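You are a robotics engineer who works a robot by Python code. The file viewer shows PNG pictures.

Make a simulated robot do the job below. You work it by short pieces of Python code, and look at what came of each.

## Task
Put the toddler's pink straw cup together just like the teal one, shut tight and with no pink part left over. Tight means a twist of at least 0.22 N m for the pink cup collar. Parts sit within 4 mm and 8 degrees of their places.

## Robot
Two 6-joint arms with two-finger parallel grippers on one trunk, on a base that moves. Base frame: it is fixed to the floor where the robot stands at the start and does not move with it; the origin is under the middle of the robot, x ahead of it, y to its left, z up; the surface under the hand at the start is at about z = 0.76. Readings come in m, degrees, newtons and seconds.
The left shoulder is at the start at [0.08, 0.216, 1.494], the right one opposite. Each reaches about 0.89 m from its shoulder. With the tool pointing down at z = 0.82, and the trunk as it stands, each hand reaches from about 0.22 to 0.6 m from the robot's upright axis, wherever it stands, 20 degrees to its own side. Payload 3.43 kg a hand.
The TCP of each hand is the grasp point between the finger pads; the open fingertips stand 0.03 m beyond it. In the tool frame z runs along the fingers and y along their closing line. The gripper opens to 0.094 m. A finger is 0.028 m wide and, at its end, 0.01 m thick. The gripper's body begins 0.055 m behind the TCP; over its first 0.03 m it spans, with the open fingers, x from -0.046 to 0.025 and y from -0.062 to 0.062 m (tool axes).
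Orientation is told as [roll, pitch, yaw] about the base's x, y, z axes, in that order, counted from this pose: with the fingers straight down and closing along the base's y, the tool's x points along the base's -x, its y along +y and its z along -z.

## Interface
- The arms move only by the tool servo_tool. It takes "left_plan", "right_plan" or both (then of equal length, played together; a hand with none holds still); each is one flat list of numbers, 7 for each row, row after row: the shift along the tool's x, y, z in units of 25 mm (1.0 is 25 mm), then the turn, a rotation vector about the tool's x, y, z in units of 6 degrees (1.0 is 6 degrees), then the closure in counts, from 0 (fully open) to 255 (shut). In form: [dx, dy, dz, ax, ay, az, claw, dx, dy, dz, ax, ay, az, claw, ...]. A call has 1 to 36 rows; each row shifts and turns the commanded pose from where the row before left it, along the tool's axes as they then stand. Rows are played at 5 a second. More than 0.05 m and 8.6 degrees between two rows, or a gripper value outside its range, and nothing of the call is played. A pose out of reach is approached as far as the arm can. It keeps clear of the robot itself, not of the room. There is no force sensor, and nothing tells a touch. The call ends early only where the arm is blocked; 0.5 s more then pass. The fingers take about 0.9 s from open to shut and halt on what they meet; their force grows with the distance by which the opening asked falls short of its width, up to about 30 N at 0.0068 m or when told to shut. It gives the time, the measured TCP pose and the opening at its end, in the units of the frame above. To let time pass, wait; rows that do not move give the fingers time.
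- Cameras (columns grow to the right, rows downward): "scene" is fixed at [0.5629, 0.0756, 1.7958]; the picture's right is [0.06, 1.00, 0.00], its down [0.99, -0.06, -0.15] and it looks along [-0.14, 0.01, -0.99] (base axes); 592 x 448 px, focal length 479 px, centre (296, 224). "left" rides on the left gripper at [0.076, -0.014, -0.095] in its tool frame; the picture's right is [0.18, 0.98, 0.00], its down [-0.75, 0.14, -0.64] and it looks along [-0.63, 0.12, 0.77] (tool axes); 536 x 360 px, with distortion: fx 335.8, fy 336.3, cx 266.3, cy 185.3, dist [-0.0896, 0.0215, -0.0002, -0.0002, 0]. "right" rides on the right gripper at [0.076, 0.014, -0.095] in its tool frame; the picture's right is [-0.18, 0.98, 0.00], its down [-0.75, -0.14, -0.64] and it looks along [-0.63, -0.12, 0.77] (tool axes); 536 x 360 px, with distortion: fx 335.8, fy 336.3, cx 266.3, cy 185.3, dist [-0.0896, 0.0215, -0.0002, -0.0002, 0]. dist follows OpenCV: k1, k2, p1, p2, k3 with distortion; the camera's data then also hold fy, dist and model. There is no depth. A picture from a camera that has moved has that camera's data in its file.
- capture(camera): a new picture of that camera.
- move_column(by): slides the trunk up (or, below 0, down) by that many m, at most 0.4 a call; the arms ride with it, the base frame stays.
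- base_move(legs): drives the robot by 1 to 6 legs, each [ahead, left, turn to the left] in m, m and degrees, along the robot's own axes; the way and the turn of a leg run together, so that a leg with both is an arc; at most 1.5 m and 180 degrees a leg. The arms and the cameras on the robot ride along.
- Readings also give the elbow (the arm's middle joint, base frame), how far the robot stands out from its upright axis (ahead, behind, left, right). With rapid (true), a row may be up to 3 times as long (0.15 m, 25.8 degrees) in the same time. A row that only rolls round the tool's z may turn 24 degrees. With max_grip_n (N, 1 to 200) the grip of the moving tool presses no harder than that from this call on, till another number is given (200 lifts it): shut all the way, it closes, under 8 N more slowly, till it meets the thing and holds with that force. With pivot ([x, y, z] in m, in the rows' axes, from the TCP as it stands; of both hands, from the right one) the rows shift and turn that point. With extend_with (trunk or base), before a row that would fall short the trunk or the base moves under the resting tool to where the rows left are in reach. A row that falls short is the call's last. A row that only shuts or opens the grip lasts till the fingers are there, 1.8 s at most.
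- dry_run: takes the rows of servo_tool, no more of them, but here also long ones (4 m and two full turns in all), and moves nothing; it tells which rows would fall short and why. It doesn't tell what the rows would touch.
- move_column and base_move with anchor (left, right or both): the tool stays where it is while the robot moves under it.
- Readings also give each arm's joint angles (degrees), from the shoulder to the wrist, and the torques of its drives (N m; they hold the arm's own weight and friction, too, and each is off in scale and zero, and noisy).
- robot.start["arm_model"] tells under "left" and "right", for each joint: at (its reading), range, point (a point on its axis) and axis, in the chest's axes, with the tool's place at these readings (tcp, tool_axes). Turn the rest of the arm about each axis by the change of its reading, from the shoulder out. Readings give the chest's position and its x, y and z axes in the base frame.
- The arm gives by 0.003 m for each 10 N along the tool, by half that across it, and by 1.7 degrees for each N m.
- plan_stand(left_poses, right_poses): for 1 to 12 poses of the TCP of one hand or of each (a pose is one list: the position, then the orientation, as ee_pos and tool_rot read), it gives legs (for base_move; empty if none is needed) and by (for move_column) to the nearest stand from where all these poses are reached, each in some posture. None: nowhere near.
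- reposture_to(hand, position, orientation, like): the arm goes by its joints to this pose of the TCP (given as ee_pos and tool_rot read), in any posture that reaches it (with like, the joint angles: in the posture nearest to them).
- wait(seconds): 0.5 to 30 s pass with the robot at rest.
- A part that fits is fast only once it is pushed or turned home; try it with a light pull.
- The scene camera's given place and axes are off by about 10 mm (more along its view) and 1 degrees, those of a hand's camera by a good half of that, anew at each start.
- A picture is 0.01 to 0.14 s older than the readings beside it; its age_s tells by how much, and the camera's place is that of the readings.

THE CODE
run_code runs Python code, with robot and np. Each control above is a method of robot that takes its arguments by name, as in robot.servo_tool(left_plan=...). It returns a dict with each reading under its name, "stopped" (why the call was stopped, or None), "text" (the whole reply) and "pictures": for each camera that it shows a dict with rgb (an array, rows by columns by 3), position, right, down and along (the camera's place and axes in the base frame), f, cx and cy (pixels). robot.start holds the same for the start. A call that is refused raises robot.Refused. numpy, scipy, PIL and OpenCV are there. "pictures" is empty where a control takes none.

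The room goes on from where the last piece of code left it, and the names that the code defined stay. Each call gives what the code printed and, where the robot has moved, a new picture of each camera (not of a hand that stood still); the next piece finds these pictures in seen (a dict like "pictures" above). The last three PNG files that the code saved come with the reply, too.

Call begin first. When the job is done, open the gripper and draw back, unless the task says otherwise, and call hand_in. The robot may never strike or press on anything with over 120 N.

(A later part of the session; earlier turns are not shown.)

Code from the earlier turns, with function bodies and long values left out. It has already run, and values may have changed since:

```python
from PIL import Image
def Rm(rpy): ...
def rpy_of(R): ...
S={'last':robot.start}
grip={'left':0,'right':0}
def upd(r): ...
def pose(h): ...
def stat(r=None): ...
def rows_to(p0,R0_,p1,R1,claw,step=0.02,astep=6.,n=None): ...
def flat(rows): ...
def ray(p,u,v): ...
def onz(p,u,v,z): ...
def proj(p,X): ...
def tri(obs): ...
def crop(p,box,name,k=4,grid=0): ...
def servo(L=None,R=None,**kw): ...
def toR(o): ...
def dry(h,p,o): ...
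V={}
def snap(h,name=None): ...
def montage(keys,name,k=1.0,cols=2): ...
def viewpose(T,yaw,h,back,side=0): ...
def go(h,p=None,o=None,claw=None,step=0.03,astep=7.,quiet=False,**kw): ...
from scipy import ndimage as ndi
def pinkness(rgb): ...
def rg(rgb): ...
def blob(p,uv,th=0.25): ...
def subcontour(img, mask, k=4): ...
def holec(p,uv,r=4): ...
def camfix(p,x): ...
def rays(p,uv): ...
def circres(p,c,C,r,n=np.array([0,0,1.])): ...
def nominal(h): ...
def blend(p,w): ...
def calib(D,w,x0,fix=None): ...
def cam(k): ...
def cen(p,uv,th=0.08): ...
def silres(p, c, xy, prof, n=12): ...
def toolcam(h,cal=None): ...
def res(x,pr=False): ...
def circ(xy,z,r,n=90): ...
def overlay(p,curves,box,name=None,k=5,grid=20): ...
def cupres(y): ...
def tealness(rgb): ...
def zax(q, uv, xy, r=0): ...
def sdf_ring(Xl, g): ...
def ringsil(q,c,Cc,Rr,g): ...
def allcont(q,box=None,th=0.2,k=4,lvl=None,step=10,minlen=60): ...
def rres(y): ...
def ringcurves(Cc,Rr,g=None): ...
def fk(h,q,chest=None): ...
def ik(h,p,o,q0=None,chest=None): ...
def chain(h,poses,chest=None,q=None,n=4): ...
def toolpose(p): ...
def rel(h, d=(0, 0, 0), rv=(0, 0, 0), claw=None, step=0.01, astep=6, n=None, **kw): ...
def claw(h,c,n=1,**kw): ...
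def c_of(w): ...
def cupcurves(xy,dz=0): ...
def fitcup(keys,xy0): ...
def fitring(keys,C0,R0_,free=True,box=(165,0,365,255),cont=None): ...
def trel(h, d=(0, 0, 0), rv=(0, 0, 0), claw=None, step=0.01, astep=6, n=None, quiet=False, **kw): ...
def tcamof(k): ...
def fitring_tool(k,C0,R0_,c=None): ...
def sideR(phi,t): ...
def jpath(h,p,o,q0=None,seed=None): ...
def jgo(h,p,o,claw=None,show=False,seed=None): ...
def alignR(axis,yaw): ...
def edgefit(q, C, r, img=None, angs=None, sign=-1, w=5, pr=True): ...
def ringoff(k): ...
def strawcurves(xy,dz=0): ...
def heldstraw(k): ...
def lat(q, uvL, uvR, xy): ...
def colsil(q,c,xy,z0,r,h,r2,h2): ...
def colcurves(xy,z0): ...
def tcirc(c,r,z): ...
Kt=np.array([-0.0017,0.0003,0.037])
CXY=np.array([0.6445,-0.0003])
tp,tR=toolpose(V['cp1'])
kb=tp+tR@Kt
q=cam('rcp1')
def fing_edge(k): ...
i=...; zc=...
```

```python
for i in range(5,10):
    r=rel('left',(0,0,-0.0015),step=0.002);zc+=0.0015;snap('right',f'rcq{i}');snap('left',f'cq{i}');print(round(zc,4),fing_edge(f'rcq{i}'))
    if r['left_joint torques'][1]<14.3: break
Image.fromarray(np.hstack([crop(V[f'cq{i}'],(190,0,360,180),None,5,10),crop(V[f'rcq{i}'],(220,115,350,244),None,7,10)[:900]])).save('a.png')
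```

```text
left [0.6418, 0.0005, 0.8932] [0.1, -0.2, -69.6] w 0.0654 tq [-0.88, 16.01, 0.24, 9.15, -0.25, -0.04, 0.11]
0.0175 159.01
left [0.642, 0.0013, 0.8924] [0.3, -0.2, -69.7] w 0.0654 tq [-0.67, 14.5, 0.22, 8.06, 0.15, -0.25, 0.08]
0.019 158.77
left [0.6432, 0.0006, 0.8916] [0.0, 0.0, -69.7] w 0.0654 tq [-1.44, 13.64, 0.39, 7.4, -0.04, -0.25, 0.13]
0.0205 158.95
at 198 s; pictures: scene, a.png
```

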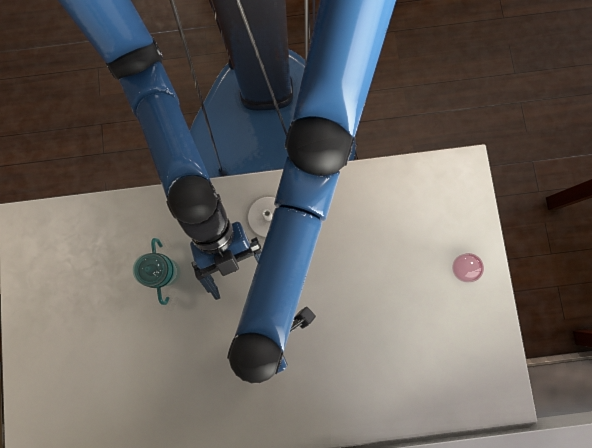

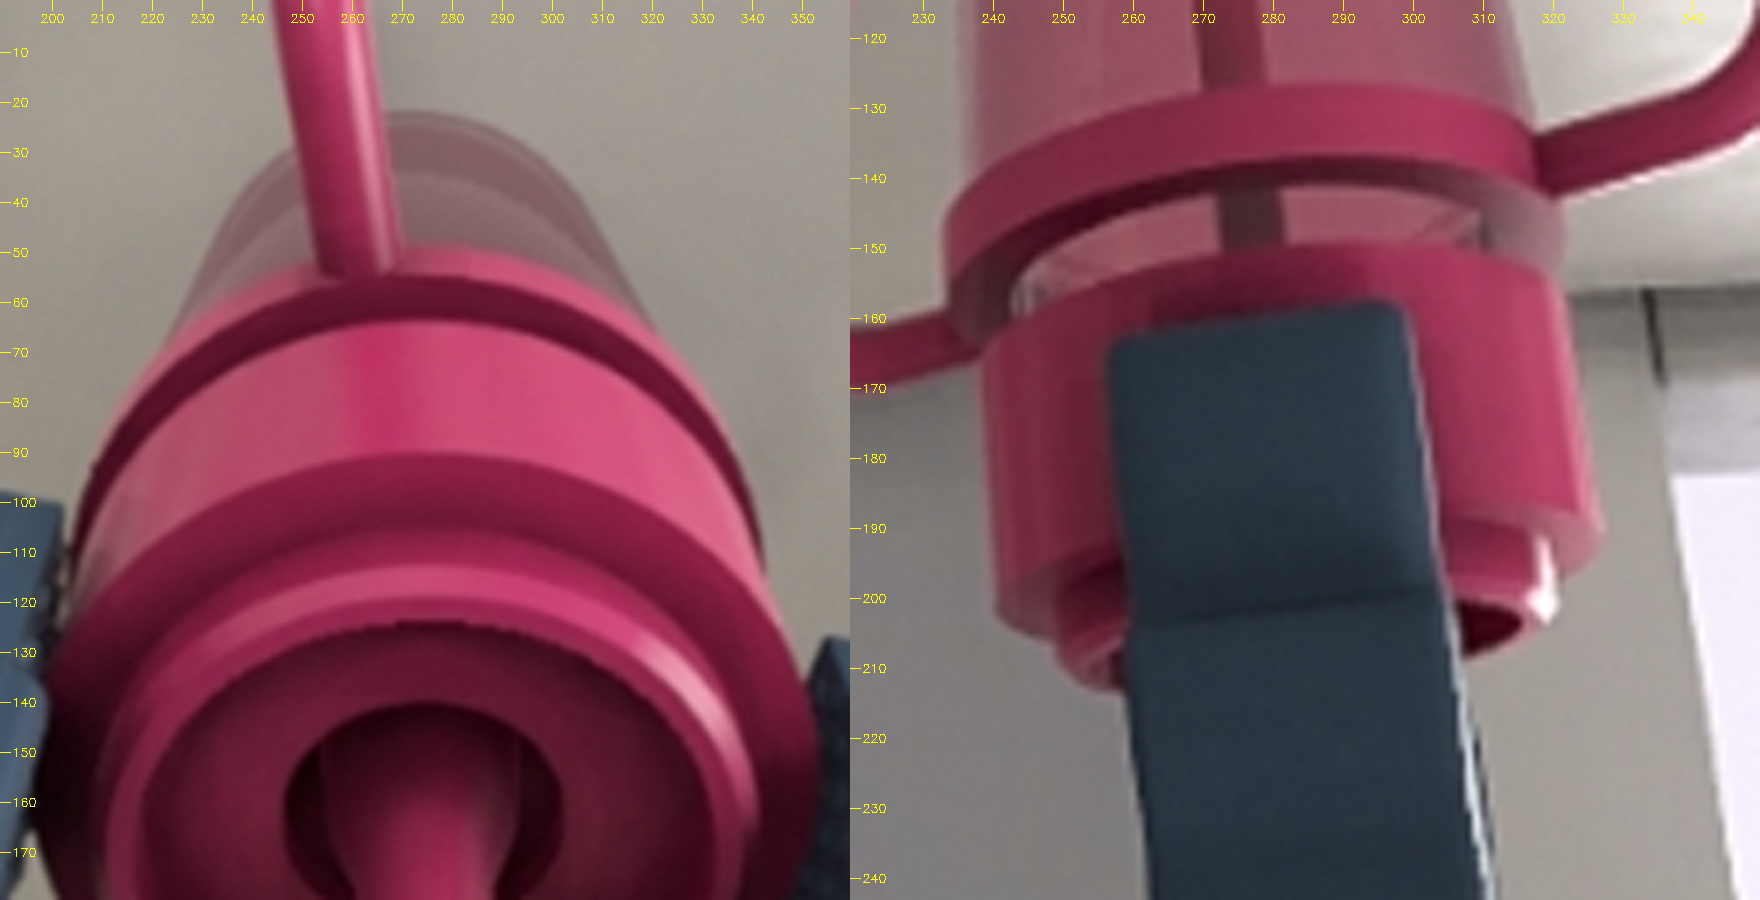

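```python
rel('left',(0,0,0.001))
claw('left',c_of(0.072));claw('left',0)
rel('left',(0,0,0.065),step=0.012);snap('right','rc_rel')
go('left',[0.58,0.17,0.96],[0,-10,-40])
SL=sideR(-50,10);c=np.r_[CXY,0.809]
pre=c-0.15*SL[:,2]+[0,0,0.06]
jgo('left',pre,SL,show=True,seed=[5,5,0,75,88,-55,80])
q1,Ps=jpath('left',pre,SL,seed=[5,5,0,75,88,-55,80])
pts=np.array([[0,0.062,0.03],[0,-0.062,0.03],[0.1,0,-0.095],[-0.046,0,-0.055],[0,0,-0.205]])
for P,R in Ps[::3]: print((pts@R.T+P).round(2).tolist())
crop(V['rc_rel'],(200,30,380,240),'a.png',4,10)
```

```text
left [0.6431, 0.0006, 0.8917] [0.1, 0.0, -69.7] w 0.0654 tq [-1.18, 14.59, 0.25, 7.95, 0.14, -0.35, 0.12]
left claw 60 w 0.0723 [0.642, 0.0005, 0.8903] [0.0, 0.0, -69.7]
left claw 0 w 0.0941 [0.6424, 0.0005, 0.89] [0.0, 0.0, -69.7]
left [0.6427, -0.0002, 0.9558] [0.0, 0.0, -69.7] w 0.0941 tq [-0.25, 16.44, 0.39, 8.89, -0.16, -0.01, 0.1]
left at [0.5814 0.171  0.9589] [0.0, -9.9, -40.3] err mm [ 1.4  1.  -1.1] deg 0.32 w 0.0941
left [  9.  -1.   0.  88.  80. -59.  92.] [(0.58, 0.17, 0.96), (0.58, 0.16, 0.94), (0.58, 0.15, 0.93), (0.58, 0.14, 0.92), (0.57, 0.13, 0.91), (0.57, 0.12, 0.91), (0.57, 0.11, 0.9), (0.56, 0.1, 0.9), (0.56, 0.1, 0.9), (0.56, 0.09, 0.9), (0.56, 0.09, 0.9), (0.55, 0.09, 0.9), (0.55, 0.1, 0.9), (0.55, 0.1, 0.9), (0.55, 0.11, 0.9)]
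[[0.63, 0.21, 0.93], [0.55, 0.12, 0.93], [0.49, 0.24, 1.03], [0.61, 0.15, 1.02], [0.55, 0.19, 1.16]]
[[0.61, 0.2, 0.9], [0.55, 0.09, 0.92], [0.48, 0.22, 1.0], [0.61, 0.15, 1.0], [0.55, 0.2, 1.13]]
[[0.6, 0.18, 0.87], [0.56, 0.07, 0.91], [0.46, 0.19, 0.98], [0.61, 0.15, 0.98], [0.54, 0.21, 1.11]]
[[0.58, 0.16, 0.85], [0.57, 0.05, 0.91], [0.45, 0.16, 0.97], [0.6, 0.15, 0.96], [0.53, 0.22, 1.08]]
[[0.56, 0.13, 0.84], [0.59, 0.04, 0.92], [0.45, 0.13, 0.97], [0.6, 0.16, 0.95], [0.51, 0.23, 1.06]]
[[0.54, 0.11, 0.83], [0.6, 0.05, 0.92], [0.45, 0.11, 0.97], [0.58, 0.16, 0.93], [0.5, 0.24, 1.03]]
[[0.53, 0.08, 0.83], [0.61, 0.06, 0.93], [0.45, 0.1, 0.99], [0.57, 0.16, 0.91], [0.48, 0.25, 1.01]]
[[0.52, 0.06, 0.84], [0.62, 0.07, 0.92], [0.47, 0.11, 1.0], [0.55, 0.16, 0.89], [0.47, 0.26, 0.98]]
[[0.52, 0.05, 0.86], [0.62, 0.1, 0.91], [0.48, 0.13, 1.01], [0.53, 0.16, 0.87], [0.45, 0.26, 0.96]]
[[0.52, 0.05, 0.88], [0.62, 0.12, 0.9], [0.5, 0.16, 1.01], [0.52, 0.16, 0.86], [0.43, 0.27, 0.94]]
at 204 s; pictures: scene, left, a.png
```

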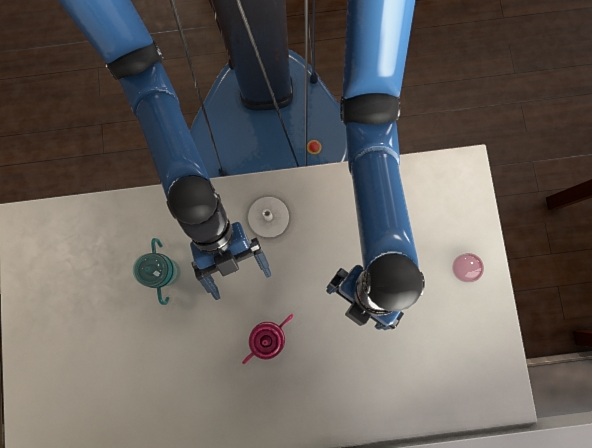

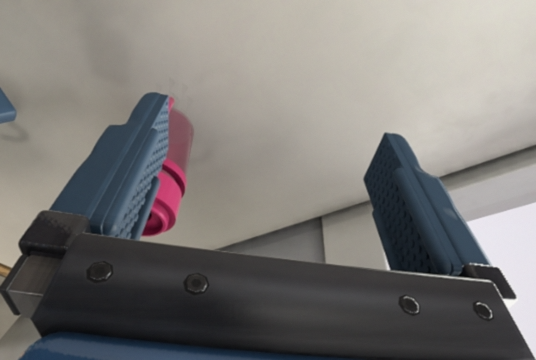

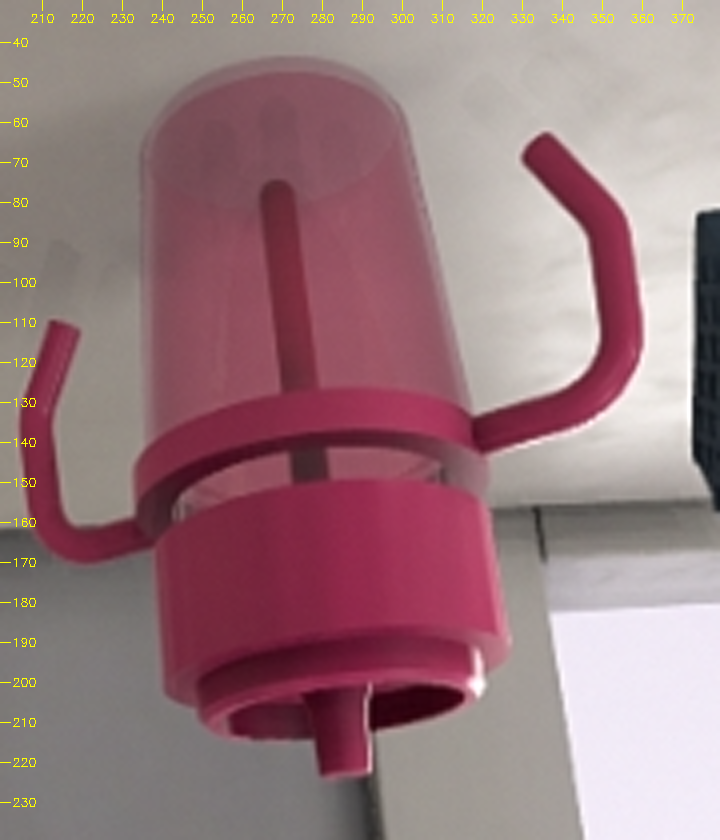

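```python
go('left',[0.56,0.27,0.95],[0,-10,-30])
jgo('left',[0.51,0.21,0.93],SL,seed=[15,5,0,85,85,-65,90])
go('left',c-0.15*SL[:,2]+[0,0,0.005],SL,step=0.02);snap('left','h0');snap('right','rh0')
RC2=np.r_[CXY,0.8455];RR2=Rm([0,0,-50])
overlay(cam('h0'),cupcurves(CXY)+ringcurves(RC2,RR2),(140,60,400,300),'a.png',4)
```

```text
left at [0.5585 0.2699 0.9477] [-0.2, -10.2, -29.6] err mm [-1.5 -0.1 -2.3] deg 0.46 w 0.0941
left at [0.5105 0.21   0.9319] [2.1, 80.0, 131.9] err [0.5 0.  1.9] 0.4 w 0.0941 q [26.5, -3.1, 0.0, 96.7, 78.9, -77.6, 96.3]
left at [0.5503 0.1134 0.8376] [-1.6, 80.1, 128.5] err mm [ 0.8  0.5 -2.4] deg 0.3 w 0.0941
at 212 s; pictures: scene, left, a.png
```

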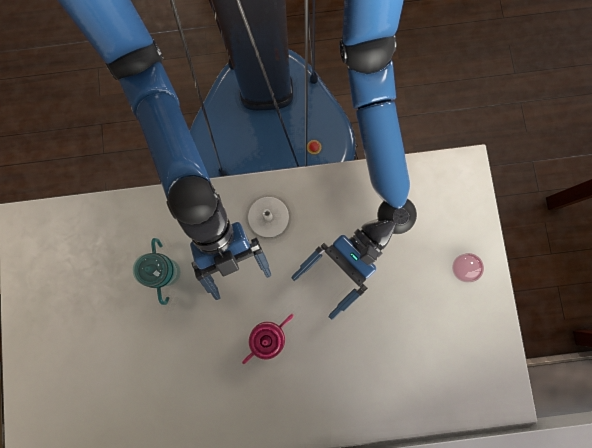

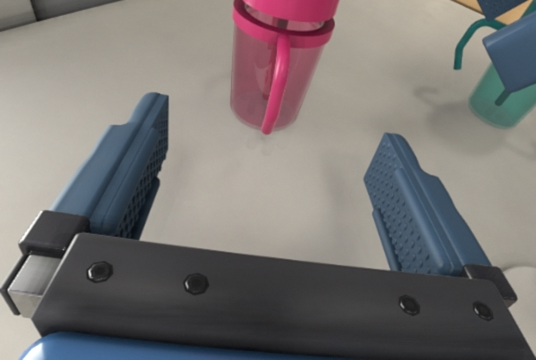

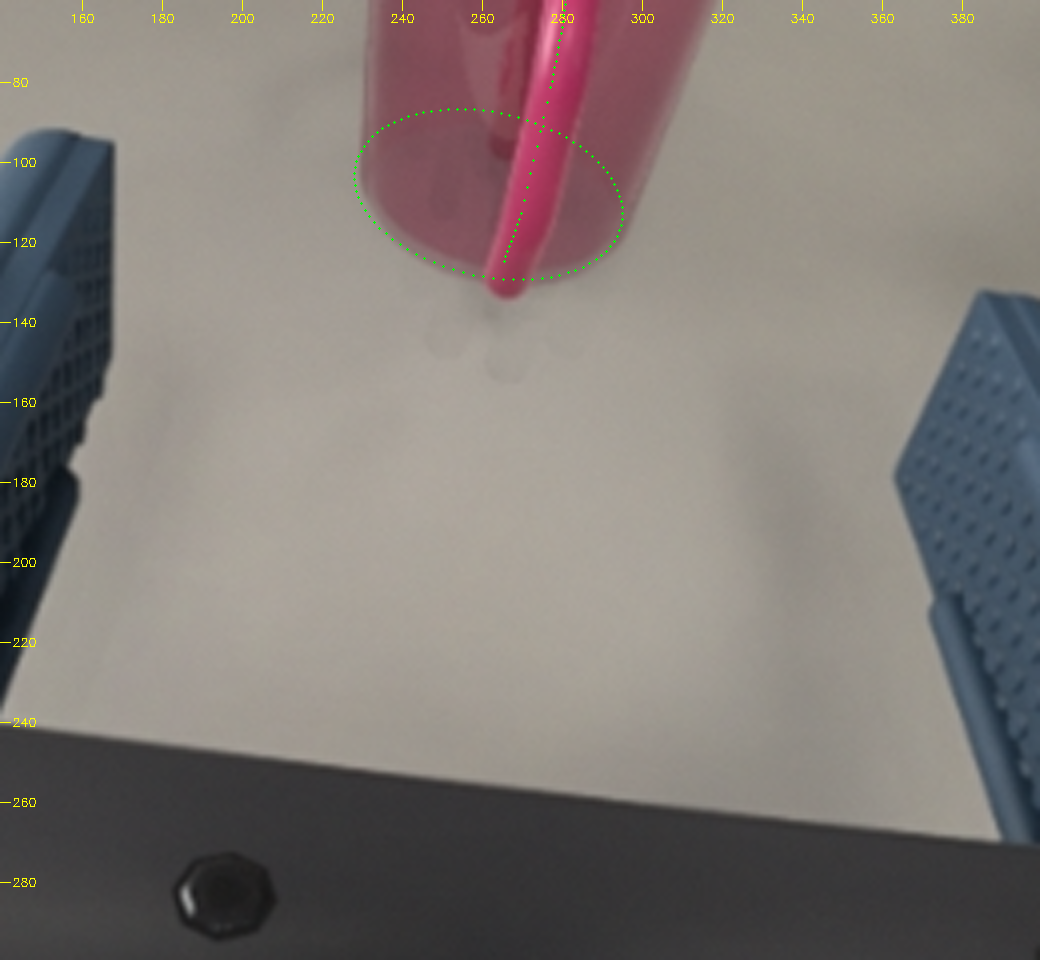

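```python
rel('right',(-0.025,-0.012,0.015))
CXY=np.array([0.644,-0.0008]);c=np.r_[CXY,0.809]
go('left',c-0.06*SL[:,2],SL,step=0.015);snap('left','h1')
print(lat(cam('h1'),(0,0),(1,1),CXY) if 0 else '')
go('left',c-0.028*SL[:,2],SL,step=0.008);snap('left','h2');snap('right','rh2')
Image.fromarray(np.hstack([overlay(cam('h2'),cupcurves(CXY)+ringcurves(RC2,RR2),(130,0,430,300),None,3),crop(V['rh2'],(200,0,450,225),None,4,20)])).save('a.png')
```

```text
right [0.4897, -0.0577, 0.9134] [0.2, -35.3, 19.7] w 0.0937 tq [-0.21, 8.13, -0.33, 6.59, 0.04, 0.77, 0.02]
left at [0.6052 0.044  0.8211] [0.7, 79.8, 130.4] err mm [-0.8 -0.5  1.7] deg 0.37 w 0.0941

left at [0.6277 0.0216 0.8141] [-0.5, 79.9, 129.9] err mm [1.4 1.3 0.2] deg 0.41 w 0.0941
at 217 s; pictures: scene, right, left, a.png
```

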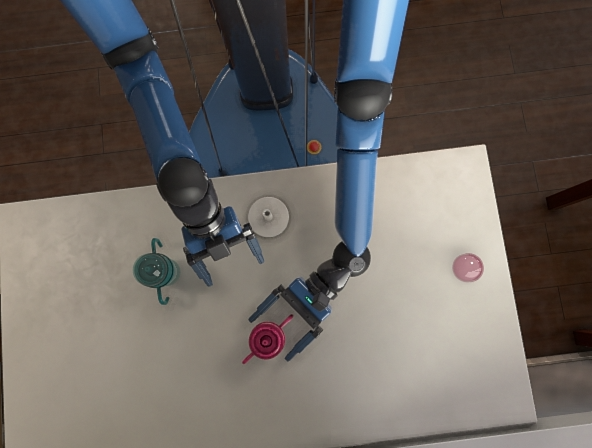

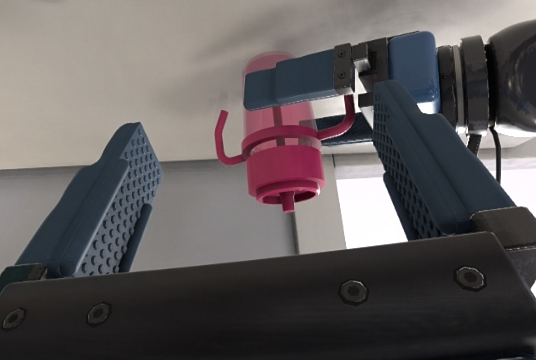

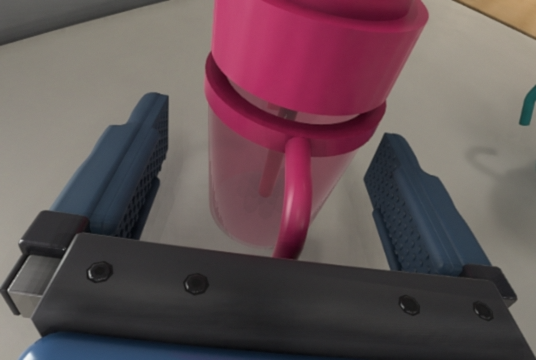

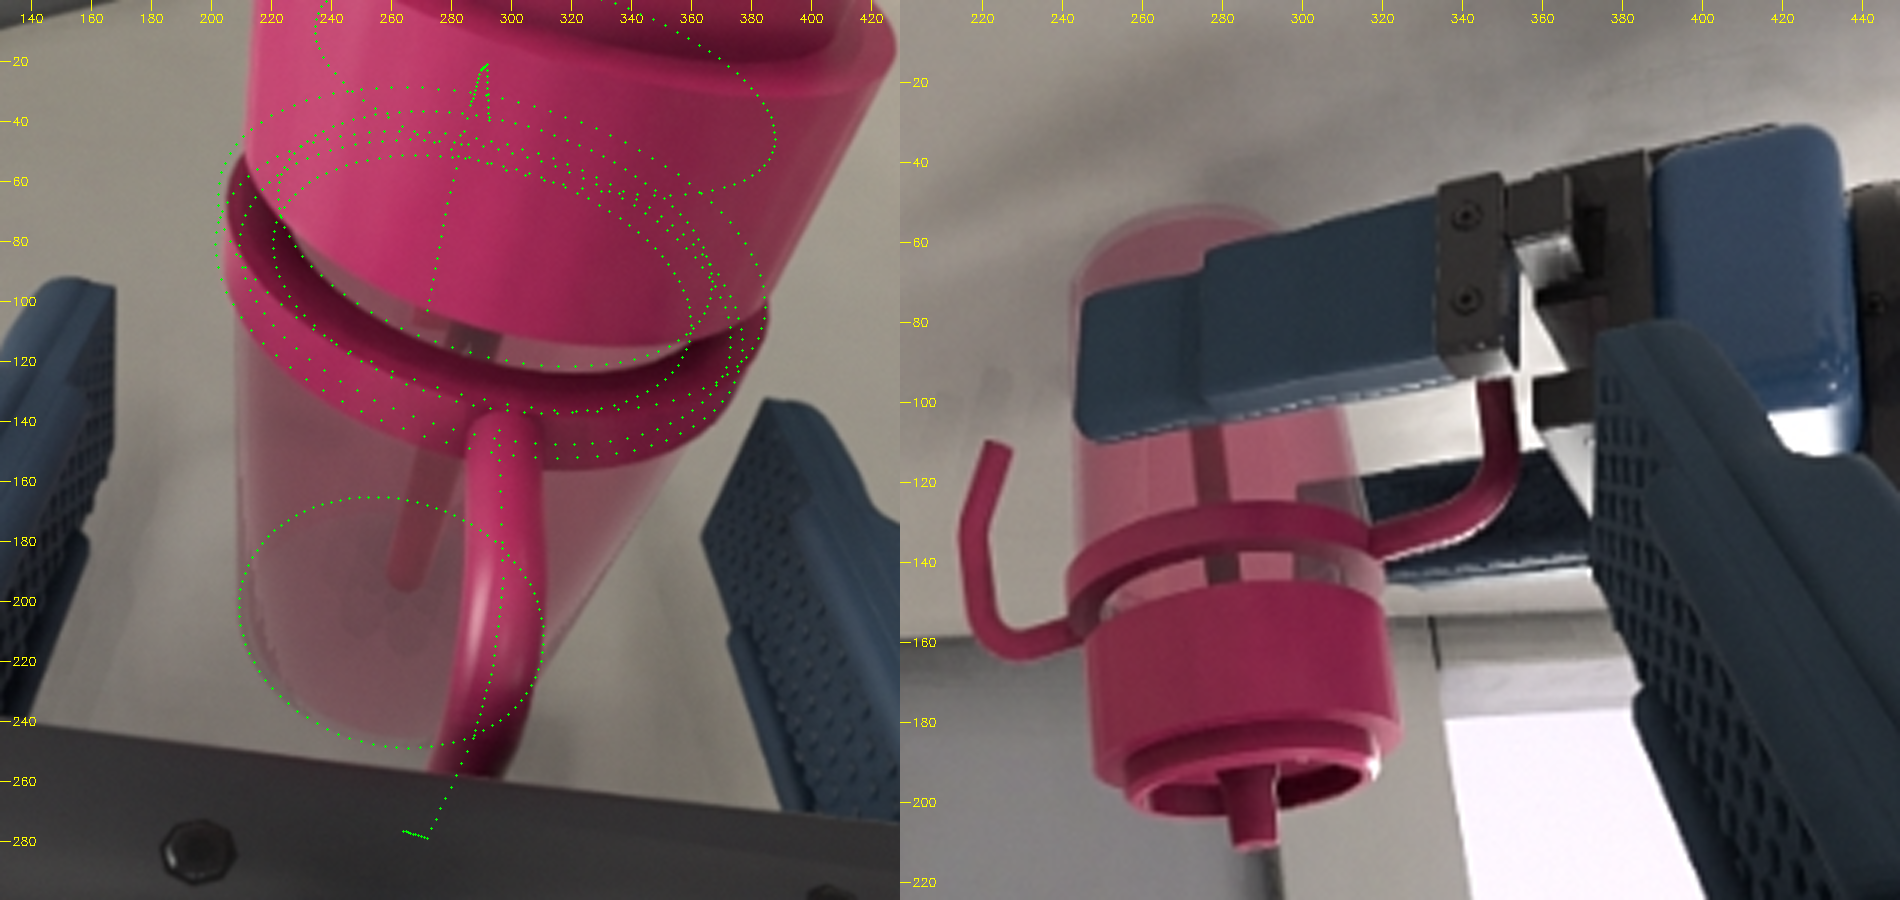

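```python
tp,tR=toolpose(V['h2']);ct=tR.T@(c-tp);print(ct, lat(cam('h2'),(204.5,72),(386,105),CXY),lat(cam('h2'),(208.5,150),(345,170),CXY))
trel('left',(0,ct[1]+0.0004,ct[2]-0.0205),step=0.004)
snap('left','h3')
claw('left',c_of(0.072));claw('left',255,max_grip_n=30)
snap('left','h4');snap('right','rh4')
Image.fromarray(np.hstack([crop(V['h4'],(130,0,430,300),None,3),crop(V['rh4'],(200,0,450,225),None,4,20)])).save('a.png')
```

```text
[-0.00147659  0.00223165  0.02818265] (np.float64(0.22), np.float64(34.5), array([0.86, 0.5 ])) (np.float64(-0.55), np.float64(31.62), array([0.87, 0.5 ]))
left [0.6292, 0.0139, 0.8128] [-0.5, 79.9, 129.9] w 0.0941 tq [-0.78, 10.74, 0.37, 8.9, 0.85, -0.45, 0.09]
left claw 60 w 0.0721 [0.6302, 0.0142, 0.813] [-0.3, 80.1, 130.1]
left claw 255 w 0.0634 [0.6297, 0.0143, 0.8128] [0.0, 80.1, 130.4]
at 220 s; pictures: scene, left, a.png
```

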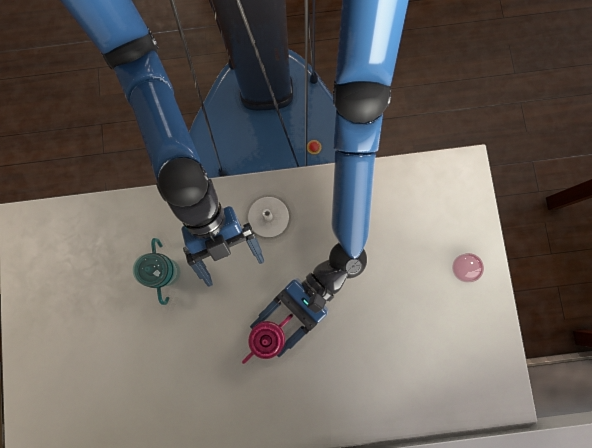

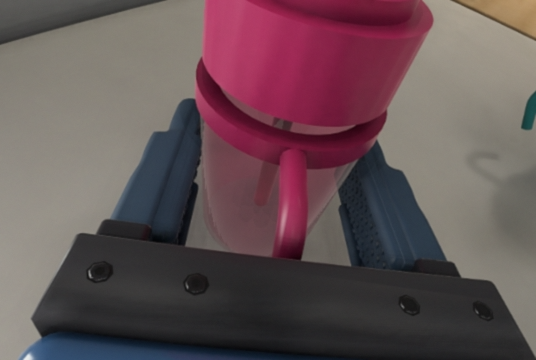

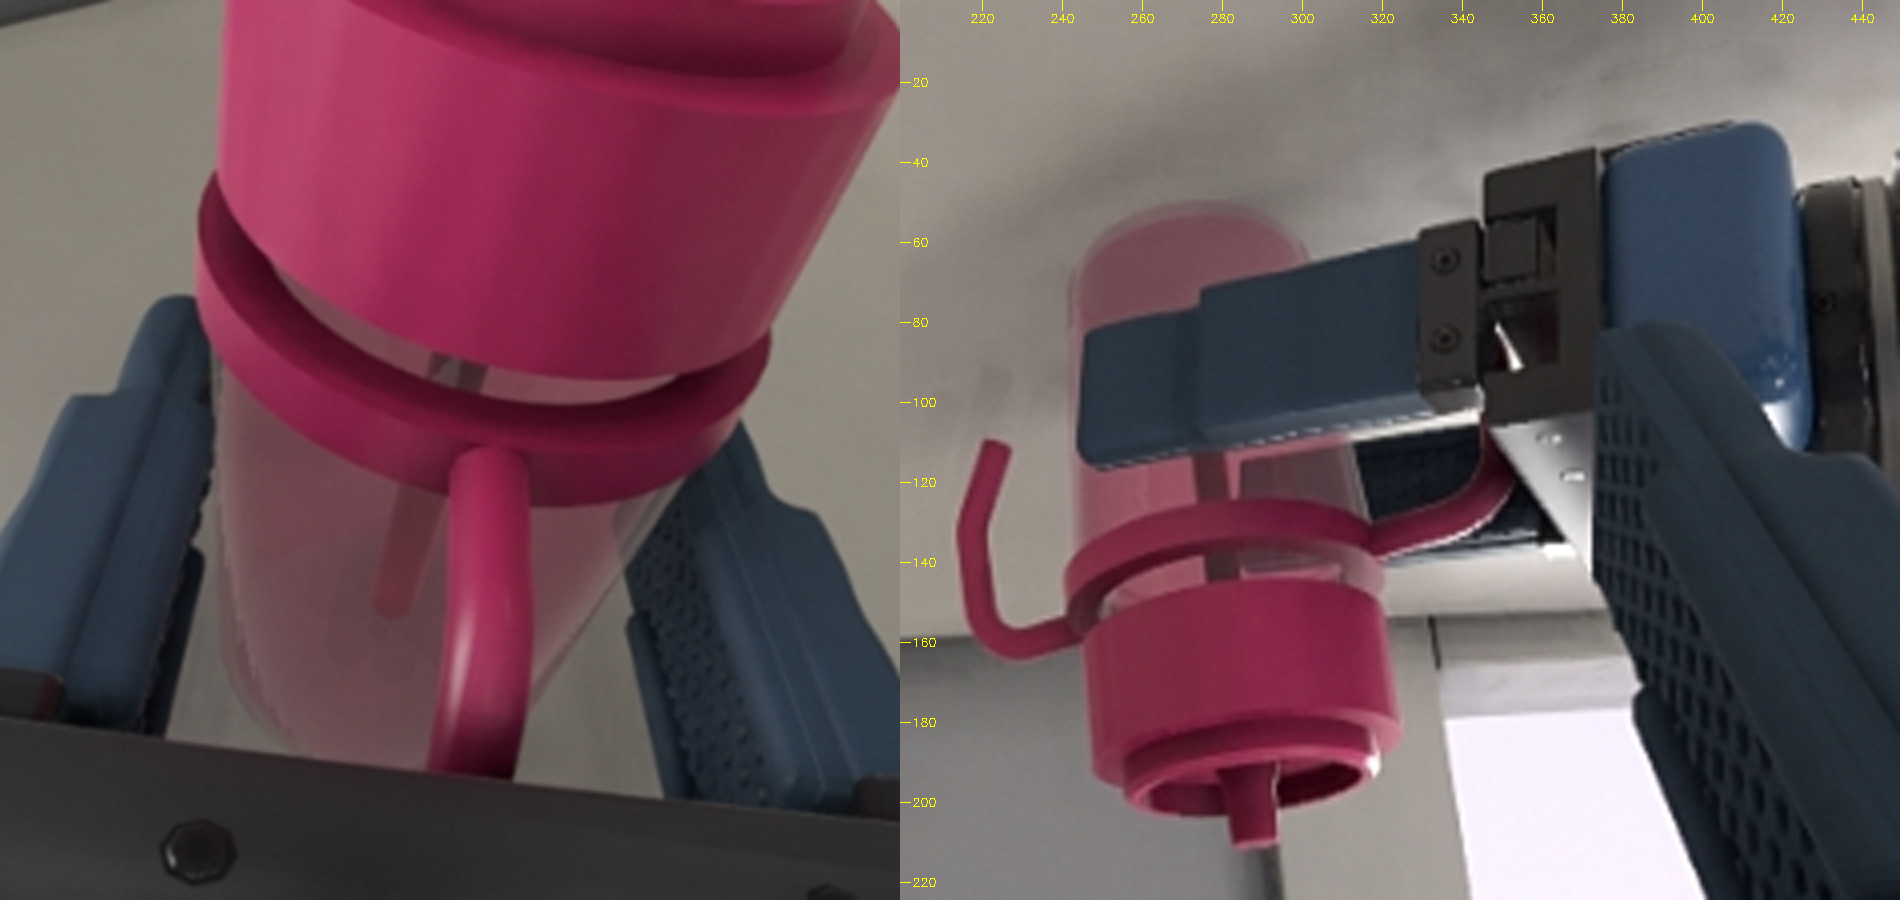

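```python
go('right',[0.53,-0.05,0.98],[0,-25,20])
go('right',[0.62,-0.01,0.985],[0,-3,20])
go('right',[*CXY,0.95],[0,0,20]);snap('right','t0')
go('right',[*CXY,0.95],[0,0,150],astep=8);snap('right','t1')
for k in('t0','t1'):
    q=cam(k);tp,tR=toolpose(V[k]);uv=holec(V[k],proj(q,[*CXY,0.8987])[0],5);X=onz(q,*uv,0.8987);print(k,uv,X.round(4),(tR.T@(X-tp)).round(4))
Image.fromarray(np.hstack([overlay(cam(k),colcurves(CXY,0.854)[1:],(170,0,350,200),None,4) for k in('t0','t1')])).save('a.png')
```

```text
right at [ 0.5303 -0.0485  0.9813] [-0.3, -25.3, 20.5] err mm [0.3 1.5 1.3] deg 0.55 w 0.0937
right at [ 0.6217 -0.0119  0.9844] [-0.1, -2.5, 19.9] err mm [ 1.7 -1.9 -0.6] deg 0.52 w 0.0937
right at [ 0.6426 -0.0012  0.9503] [-0.2, 0.0, 19.9] err mm [-1.4 -0.4  0.3] deg 0.22 w 0.0937
right at [ 6.443e-01 -5.000e-04  9.489e-01] [0.1, -0.1, 150.2] err mm [ 0.3  0.3 -1.1] deg 0.25 w 0.0937
t0 (np.float64(256.68808334301536), np.float64(107.29414042833352)) [ 0.6437 -0.0023  0.8987] [-0.0004 -0.0014  0.0514]
t1 (np.float64(260.6000664157627), np.float64(107.09563869825105)) [ 6.434e-01 -6.000e-04  8.987e-01] [-0.0003  0.0005  0.0507]
at 227 s; pictures: scene, right, a.png
```

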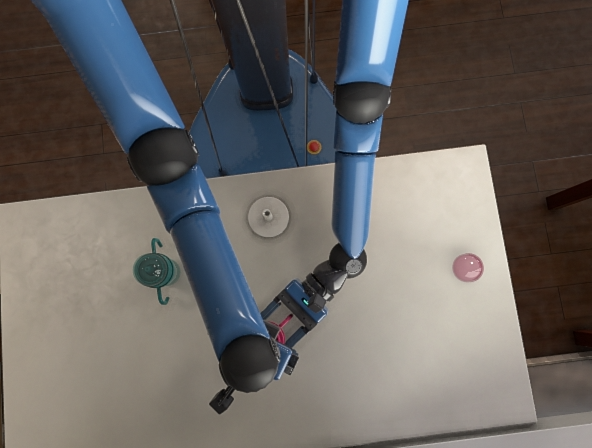

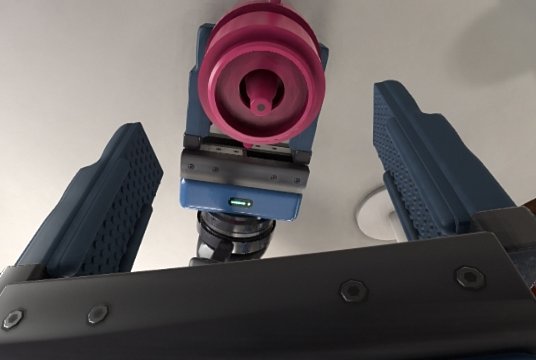

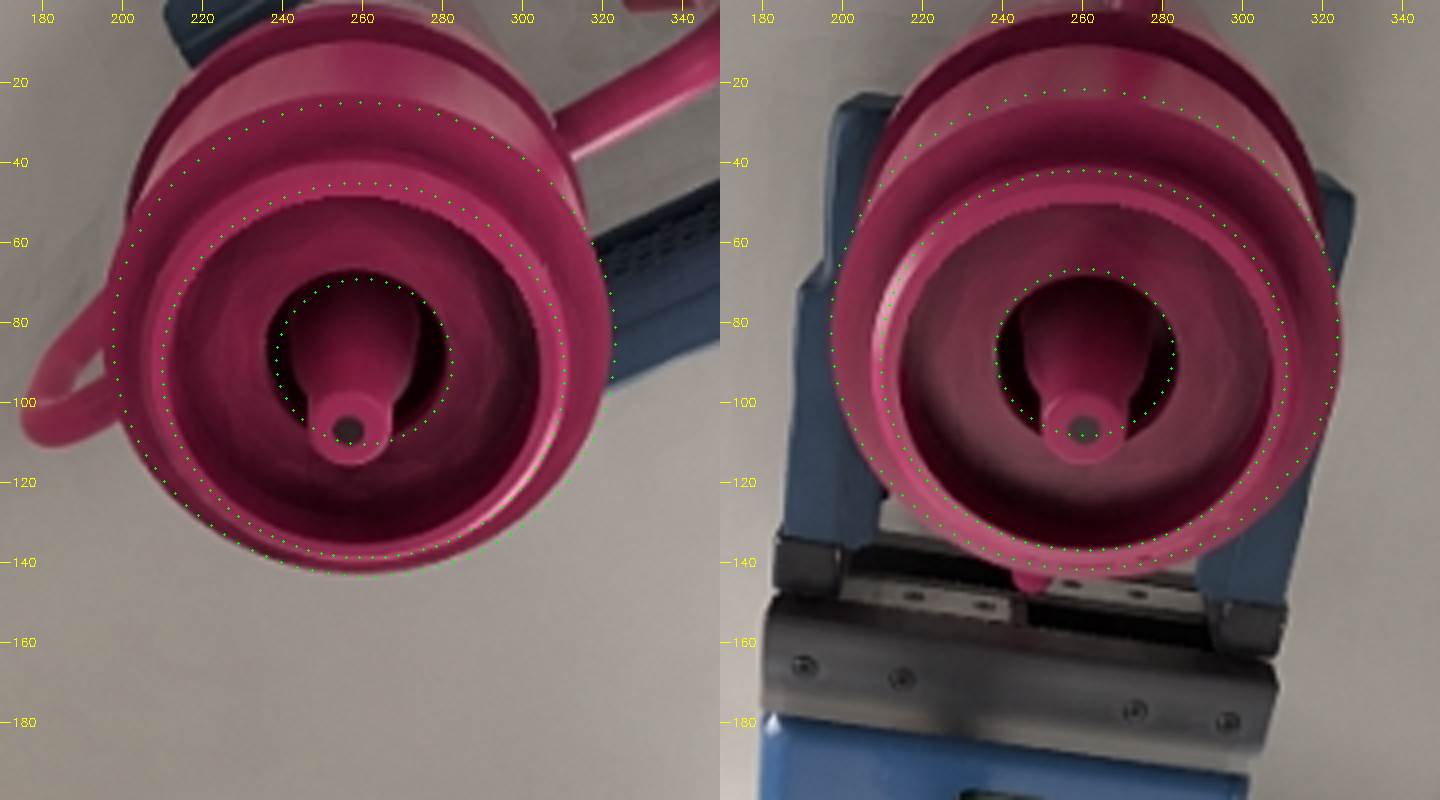

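```python
def tipoff(k):
    q=tcamof(k);tp,tR=toolpose(V[k]);zt=(tR.T@(np.r_[CXY,0.8987]-tp))[2]
    uv=holec(V[k],proj(q,[0,0,zt])[0],6);X=onz(q,*uv,zt);print(k,'tip in tool',(X*1000).round(1));return X
trel('right',(-0.0003,0.0004,0.035),claw=c_of(0.082),step=0.01);snap('right','t2');X=tipoff('t2')
tp,tR=toolpose(V['t2']);trel('right',(X[0],X[1],tp[2]-0.889),step=0.008);snap('right','t3');X=tipoff('t3');snap('left','lt3')
montage(['t3','lt3'],'a.png',1.6)
```

```text
right [0.6431, -0.0001, 0.9138] [-0.3, -0.5, 149.7] w 0.0868 tq [-0.35, 19.51, -0.52, 6.74, 0.07, 0.08, 0.01]
t2 tip in tool [ 0.2  0.8 15.2]
right [0.6438, -0.0016, 0.8904] [-0.3, -0.5, 149.7] w 0.082 tq [-0.45, 19.44, 0.03, 6.52, 0.09, -0.05, 0.09]
t3 tip in tool [-0.8 -0.3 -8.2]
at 230 s; pictures: scene, right, a.png
```

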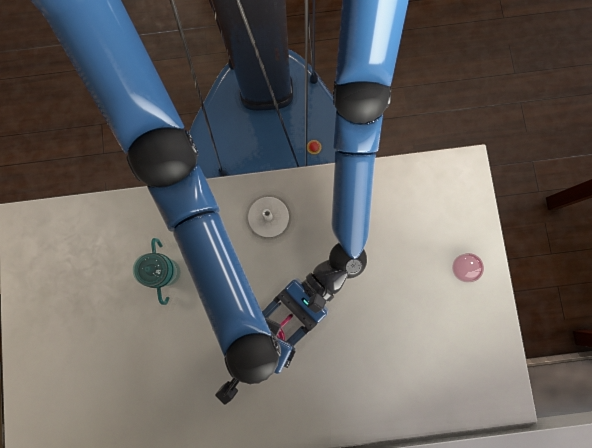

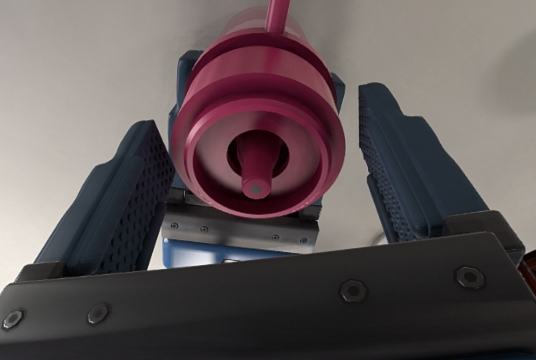

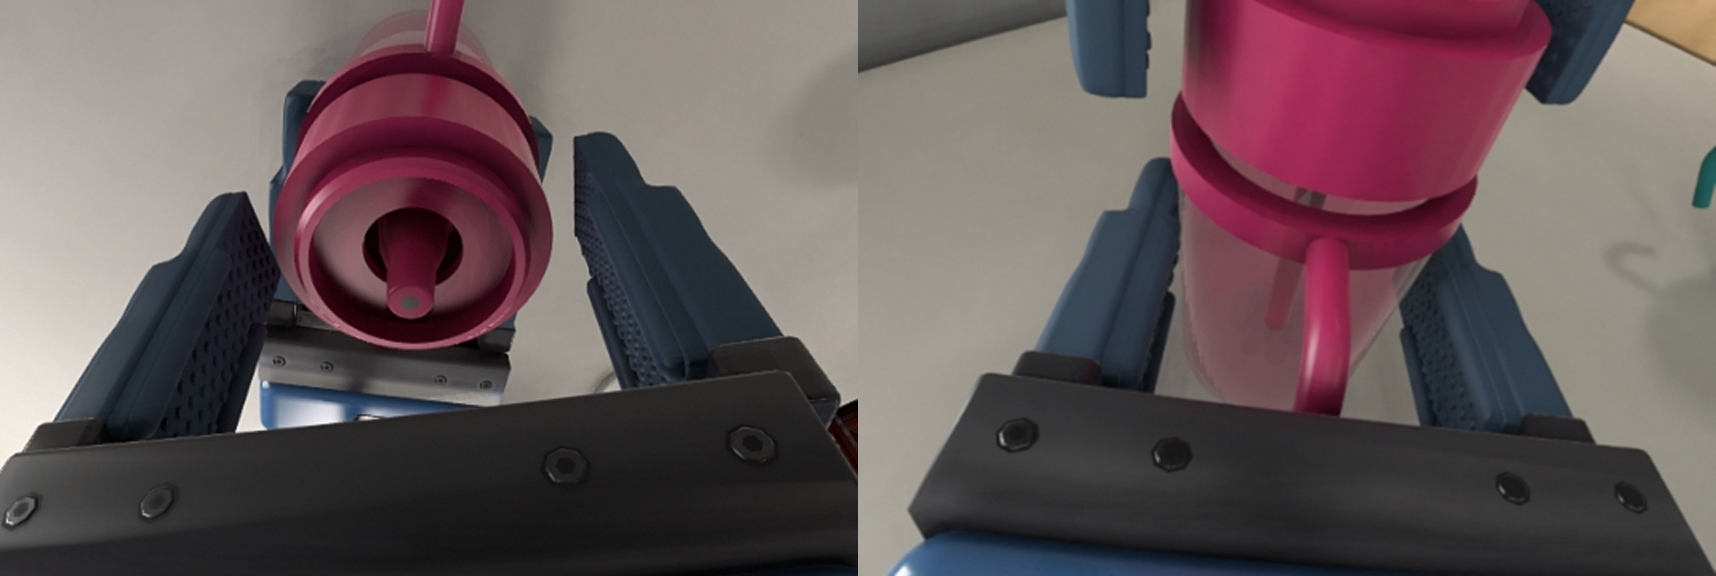

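```python
rel('right',(0,0,-0.0005),(0.15,0.3,0))
claw('right',c_of(0.072));claw('right',255,max_grip_n=15)
def edge_col(k,u,v0,v1):
    im=V[k]['rgb'].astype(float)[:,u-3:u+4].mean(1);return im[v0:v1]
def coltop(k):
    # collar's near top edge and near bottom edge -> heights
    return None
def twist(deg,dz,step=8,**kw):
    n=int(np.ceil(abs(deg)/step));rows=[[0,0,dz/n/0.025,0,0,deg/n/6,grip['right']]]*n
    r=servo(R=rows,**kw);print('yaw',r['right_tool_rot'],'pos',r['right_ee_pos'],'w',r['right_width'],'Rtq',r['right_joint torques'],'Ltq',r['left_joint torques'],'Lrot',r['left_tool_rot']);return r
snap('left','w0');snap('right','rw0');print(S['last']['right_joint torques'],S['last']['left_joint torques'])
twist(30,0.001);snap('left','w1')
twist(30,0.0005);snap('left','w2');snap('right','rw2')
Image.fromarray(np.hstack([crop(V[k],(190,0,440,200),None,2.6,20) for k in('w0','w1','w2')])).save('a.png')
```

```text
right [0.6438, -0.0009, 0.8874] [-0.3, -0.5, 149.7] w 0.082 tq [0.18, 20.27, -0.27, 6.68, 0.11, 0.02, -0.06]
right claw 60 w 0.0718 [0.6433, -0.0013, 0.8886] [-0.3, -0.5, 149.7]
right claw 255 w 0.0656 [0.6431, -0.0014, 0.8885] [-0.3, -0.4, 149.7]
[-0.38, 19.5, -0.18, 6.93, 0.1, 0.02, 0.01] [-0.73, 9.06, 0.39, 7.24, 0.11, -0.19, 0.1]
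yaw [-0.2, -0.7, 120.0] pos [0.643, -0.0015, 0.8882] w 0.0655 Rtq [-0.31, 20.3, -0.34, 6.19, 0.13, 0.09, 0.06] Ltq [-0.96, 9.38, 0.28, 6.37, 0.16, -0.33, 0.06] Lrot [0.0, 80.2, 130.5]
yaw [-0.2, -0.6, 89.9] pos [0.6436, -0.0014, 0.8893] w 0.0655 Rtq [-0.9, 18.49, -0.64, 5.15, 0.38, -0.28, 0.05] Ltq [-0.86, 8.94, 0.27, 7.23, 0.19, -0.34, 0.01] Lrot [0.4, 80.2, 130.9]
at 235 s; pictures: scene, right, a.png
```

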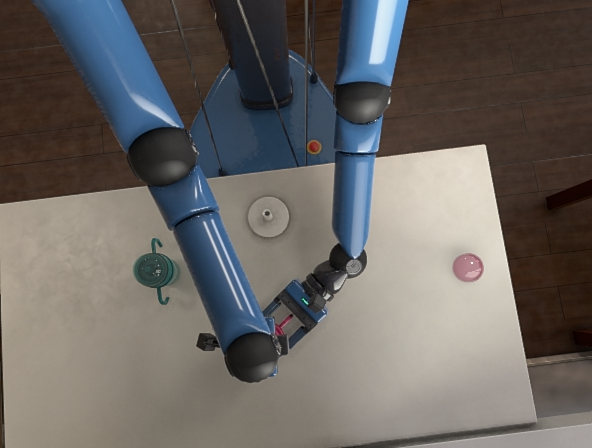

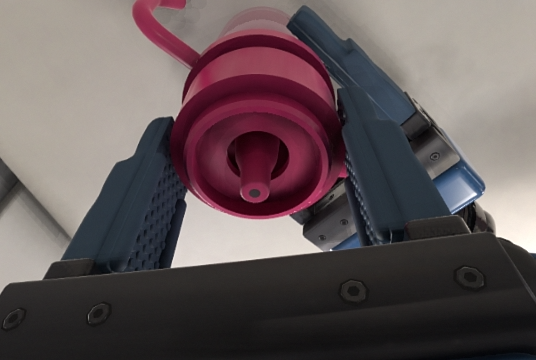

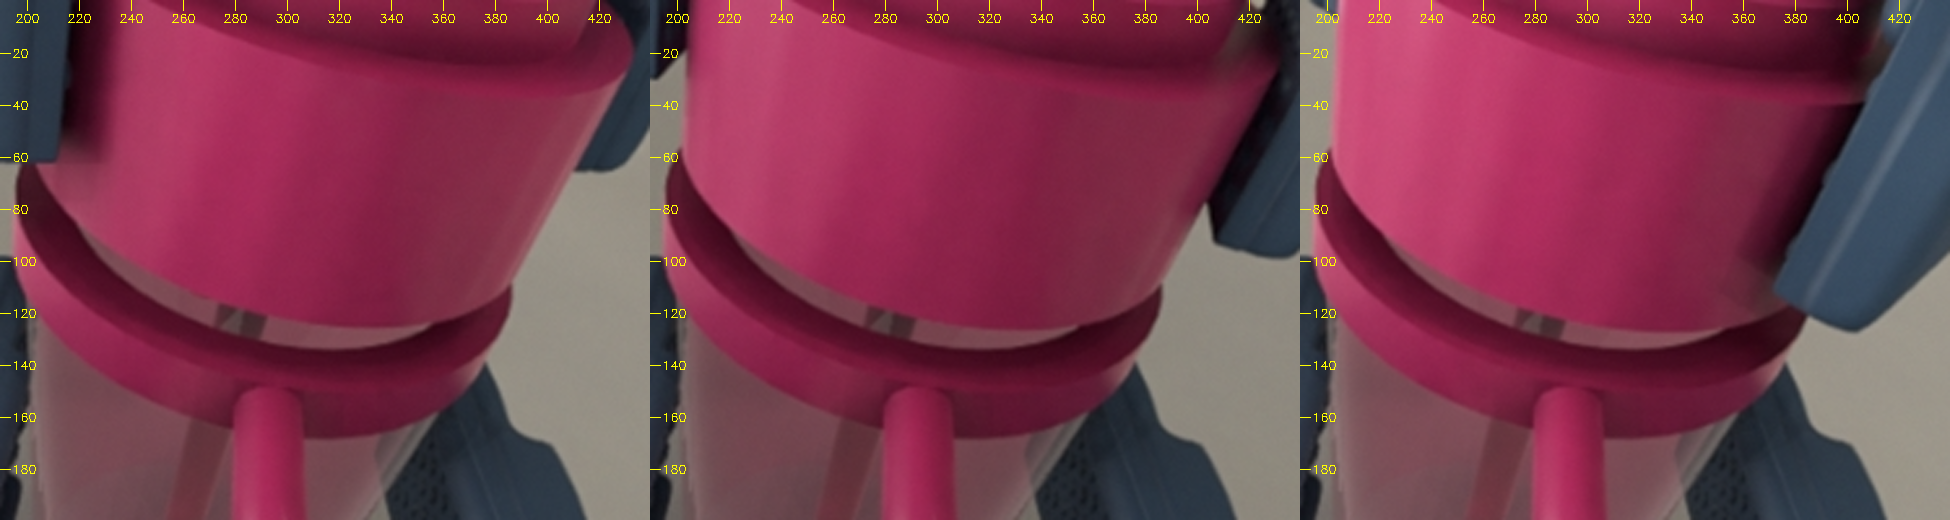

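```python
def coledge(k,u=322):
    im=V[k]['rgb'].astype(float)[:,u-4:u+5].mean(1);a=im[:,0]-im[:,1];g=ndi.gaussian_filter1d(a,0.8,order=1);i=115+np.argmin(g[115:150]);w=np.clip(-g[i-2:i+3],0,None);return round(float((w*np.arange(i-2,i+3)).sum()/w.sum()),2)
print([coledge(k) for k in('w0','w1','w2')])
ws=[]
for i,d in enumerate([60,60,50,45]):
    r=twist(d,d*1.05e-5);snap('left',f'wa{i}');ws.append(f'wa{i}');print(coledge(f'wa{i}'))
    if abs(r['right_joint torques'][6])>0.3: break
Image.fromarray(np.hstack([crop(V[k],(190,0,440,200),None,2,20) for k in ws])).save('a.png')
```

```text
[125.18, 126.13, 127.02]
yaw [-0.1, 0.0, 30.0] pos [0.6426, -0.0009, 0.8882] w 0.0655 Rtq [0.23, 18.4, -0.41, 6.17, 0.54, 0.13, 0.02] Ltq [-1.38, 8.79, 0.4, 6.89, -0.05, -0.3, 0.12] Lrot [0.8, 80.1, 131.1]
123.59
yaw [-0.1, 0.3, -30.1] pos [0.6434, -0.0007, 0.8872] w 0.0655 Rtq [0.48, 17.98, -0.59, 5.42, 0.12, -0.14, 0.0] Ltq [-0.7, 9.19, 0.36, 7.39, 0.16, -0.08, 0.17] Lrot [-0.9, 80.4, 129.5]
130.18
yaw [-0.3, 0.2, -80.1] pos [0.6427, -0.0007, 0.8865] w 0.0655 Rtq [0.42, 18.47, -0.61, 5.31, 0.04, 0.51, 0.04] Ltq [-1.01, 8.68, 0.38, 7.05, -0.03, -0.49, 0.09] Lrot [0.5, 80.1, 130.7]
131.79
yaw [-0.3, 0.2, -125.1] pos [0.6424, -0.0008, 0.886] w 0.0655 Rtq [-0.13, 17.19, -0.53, 5.2, 0.07, 0.24, 0.07] Ltq [-0.92, 9.46, 0.4, 6.4, 0.23, -0.54, 0.09] Lrot [-0.3, 80.3, 130.0]
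118.5
at 242 s; pictures: scene, right, a.png
```

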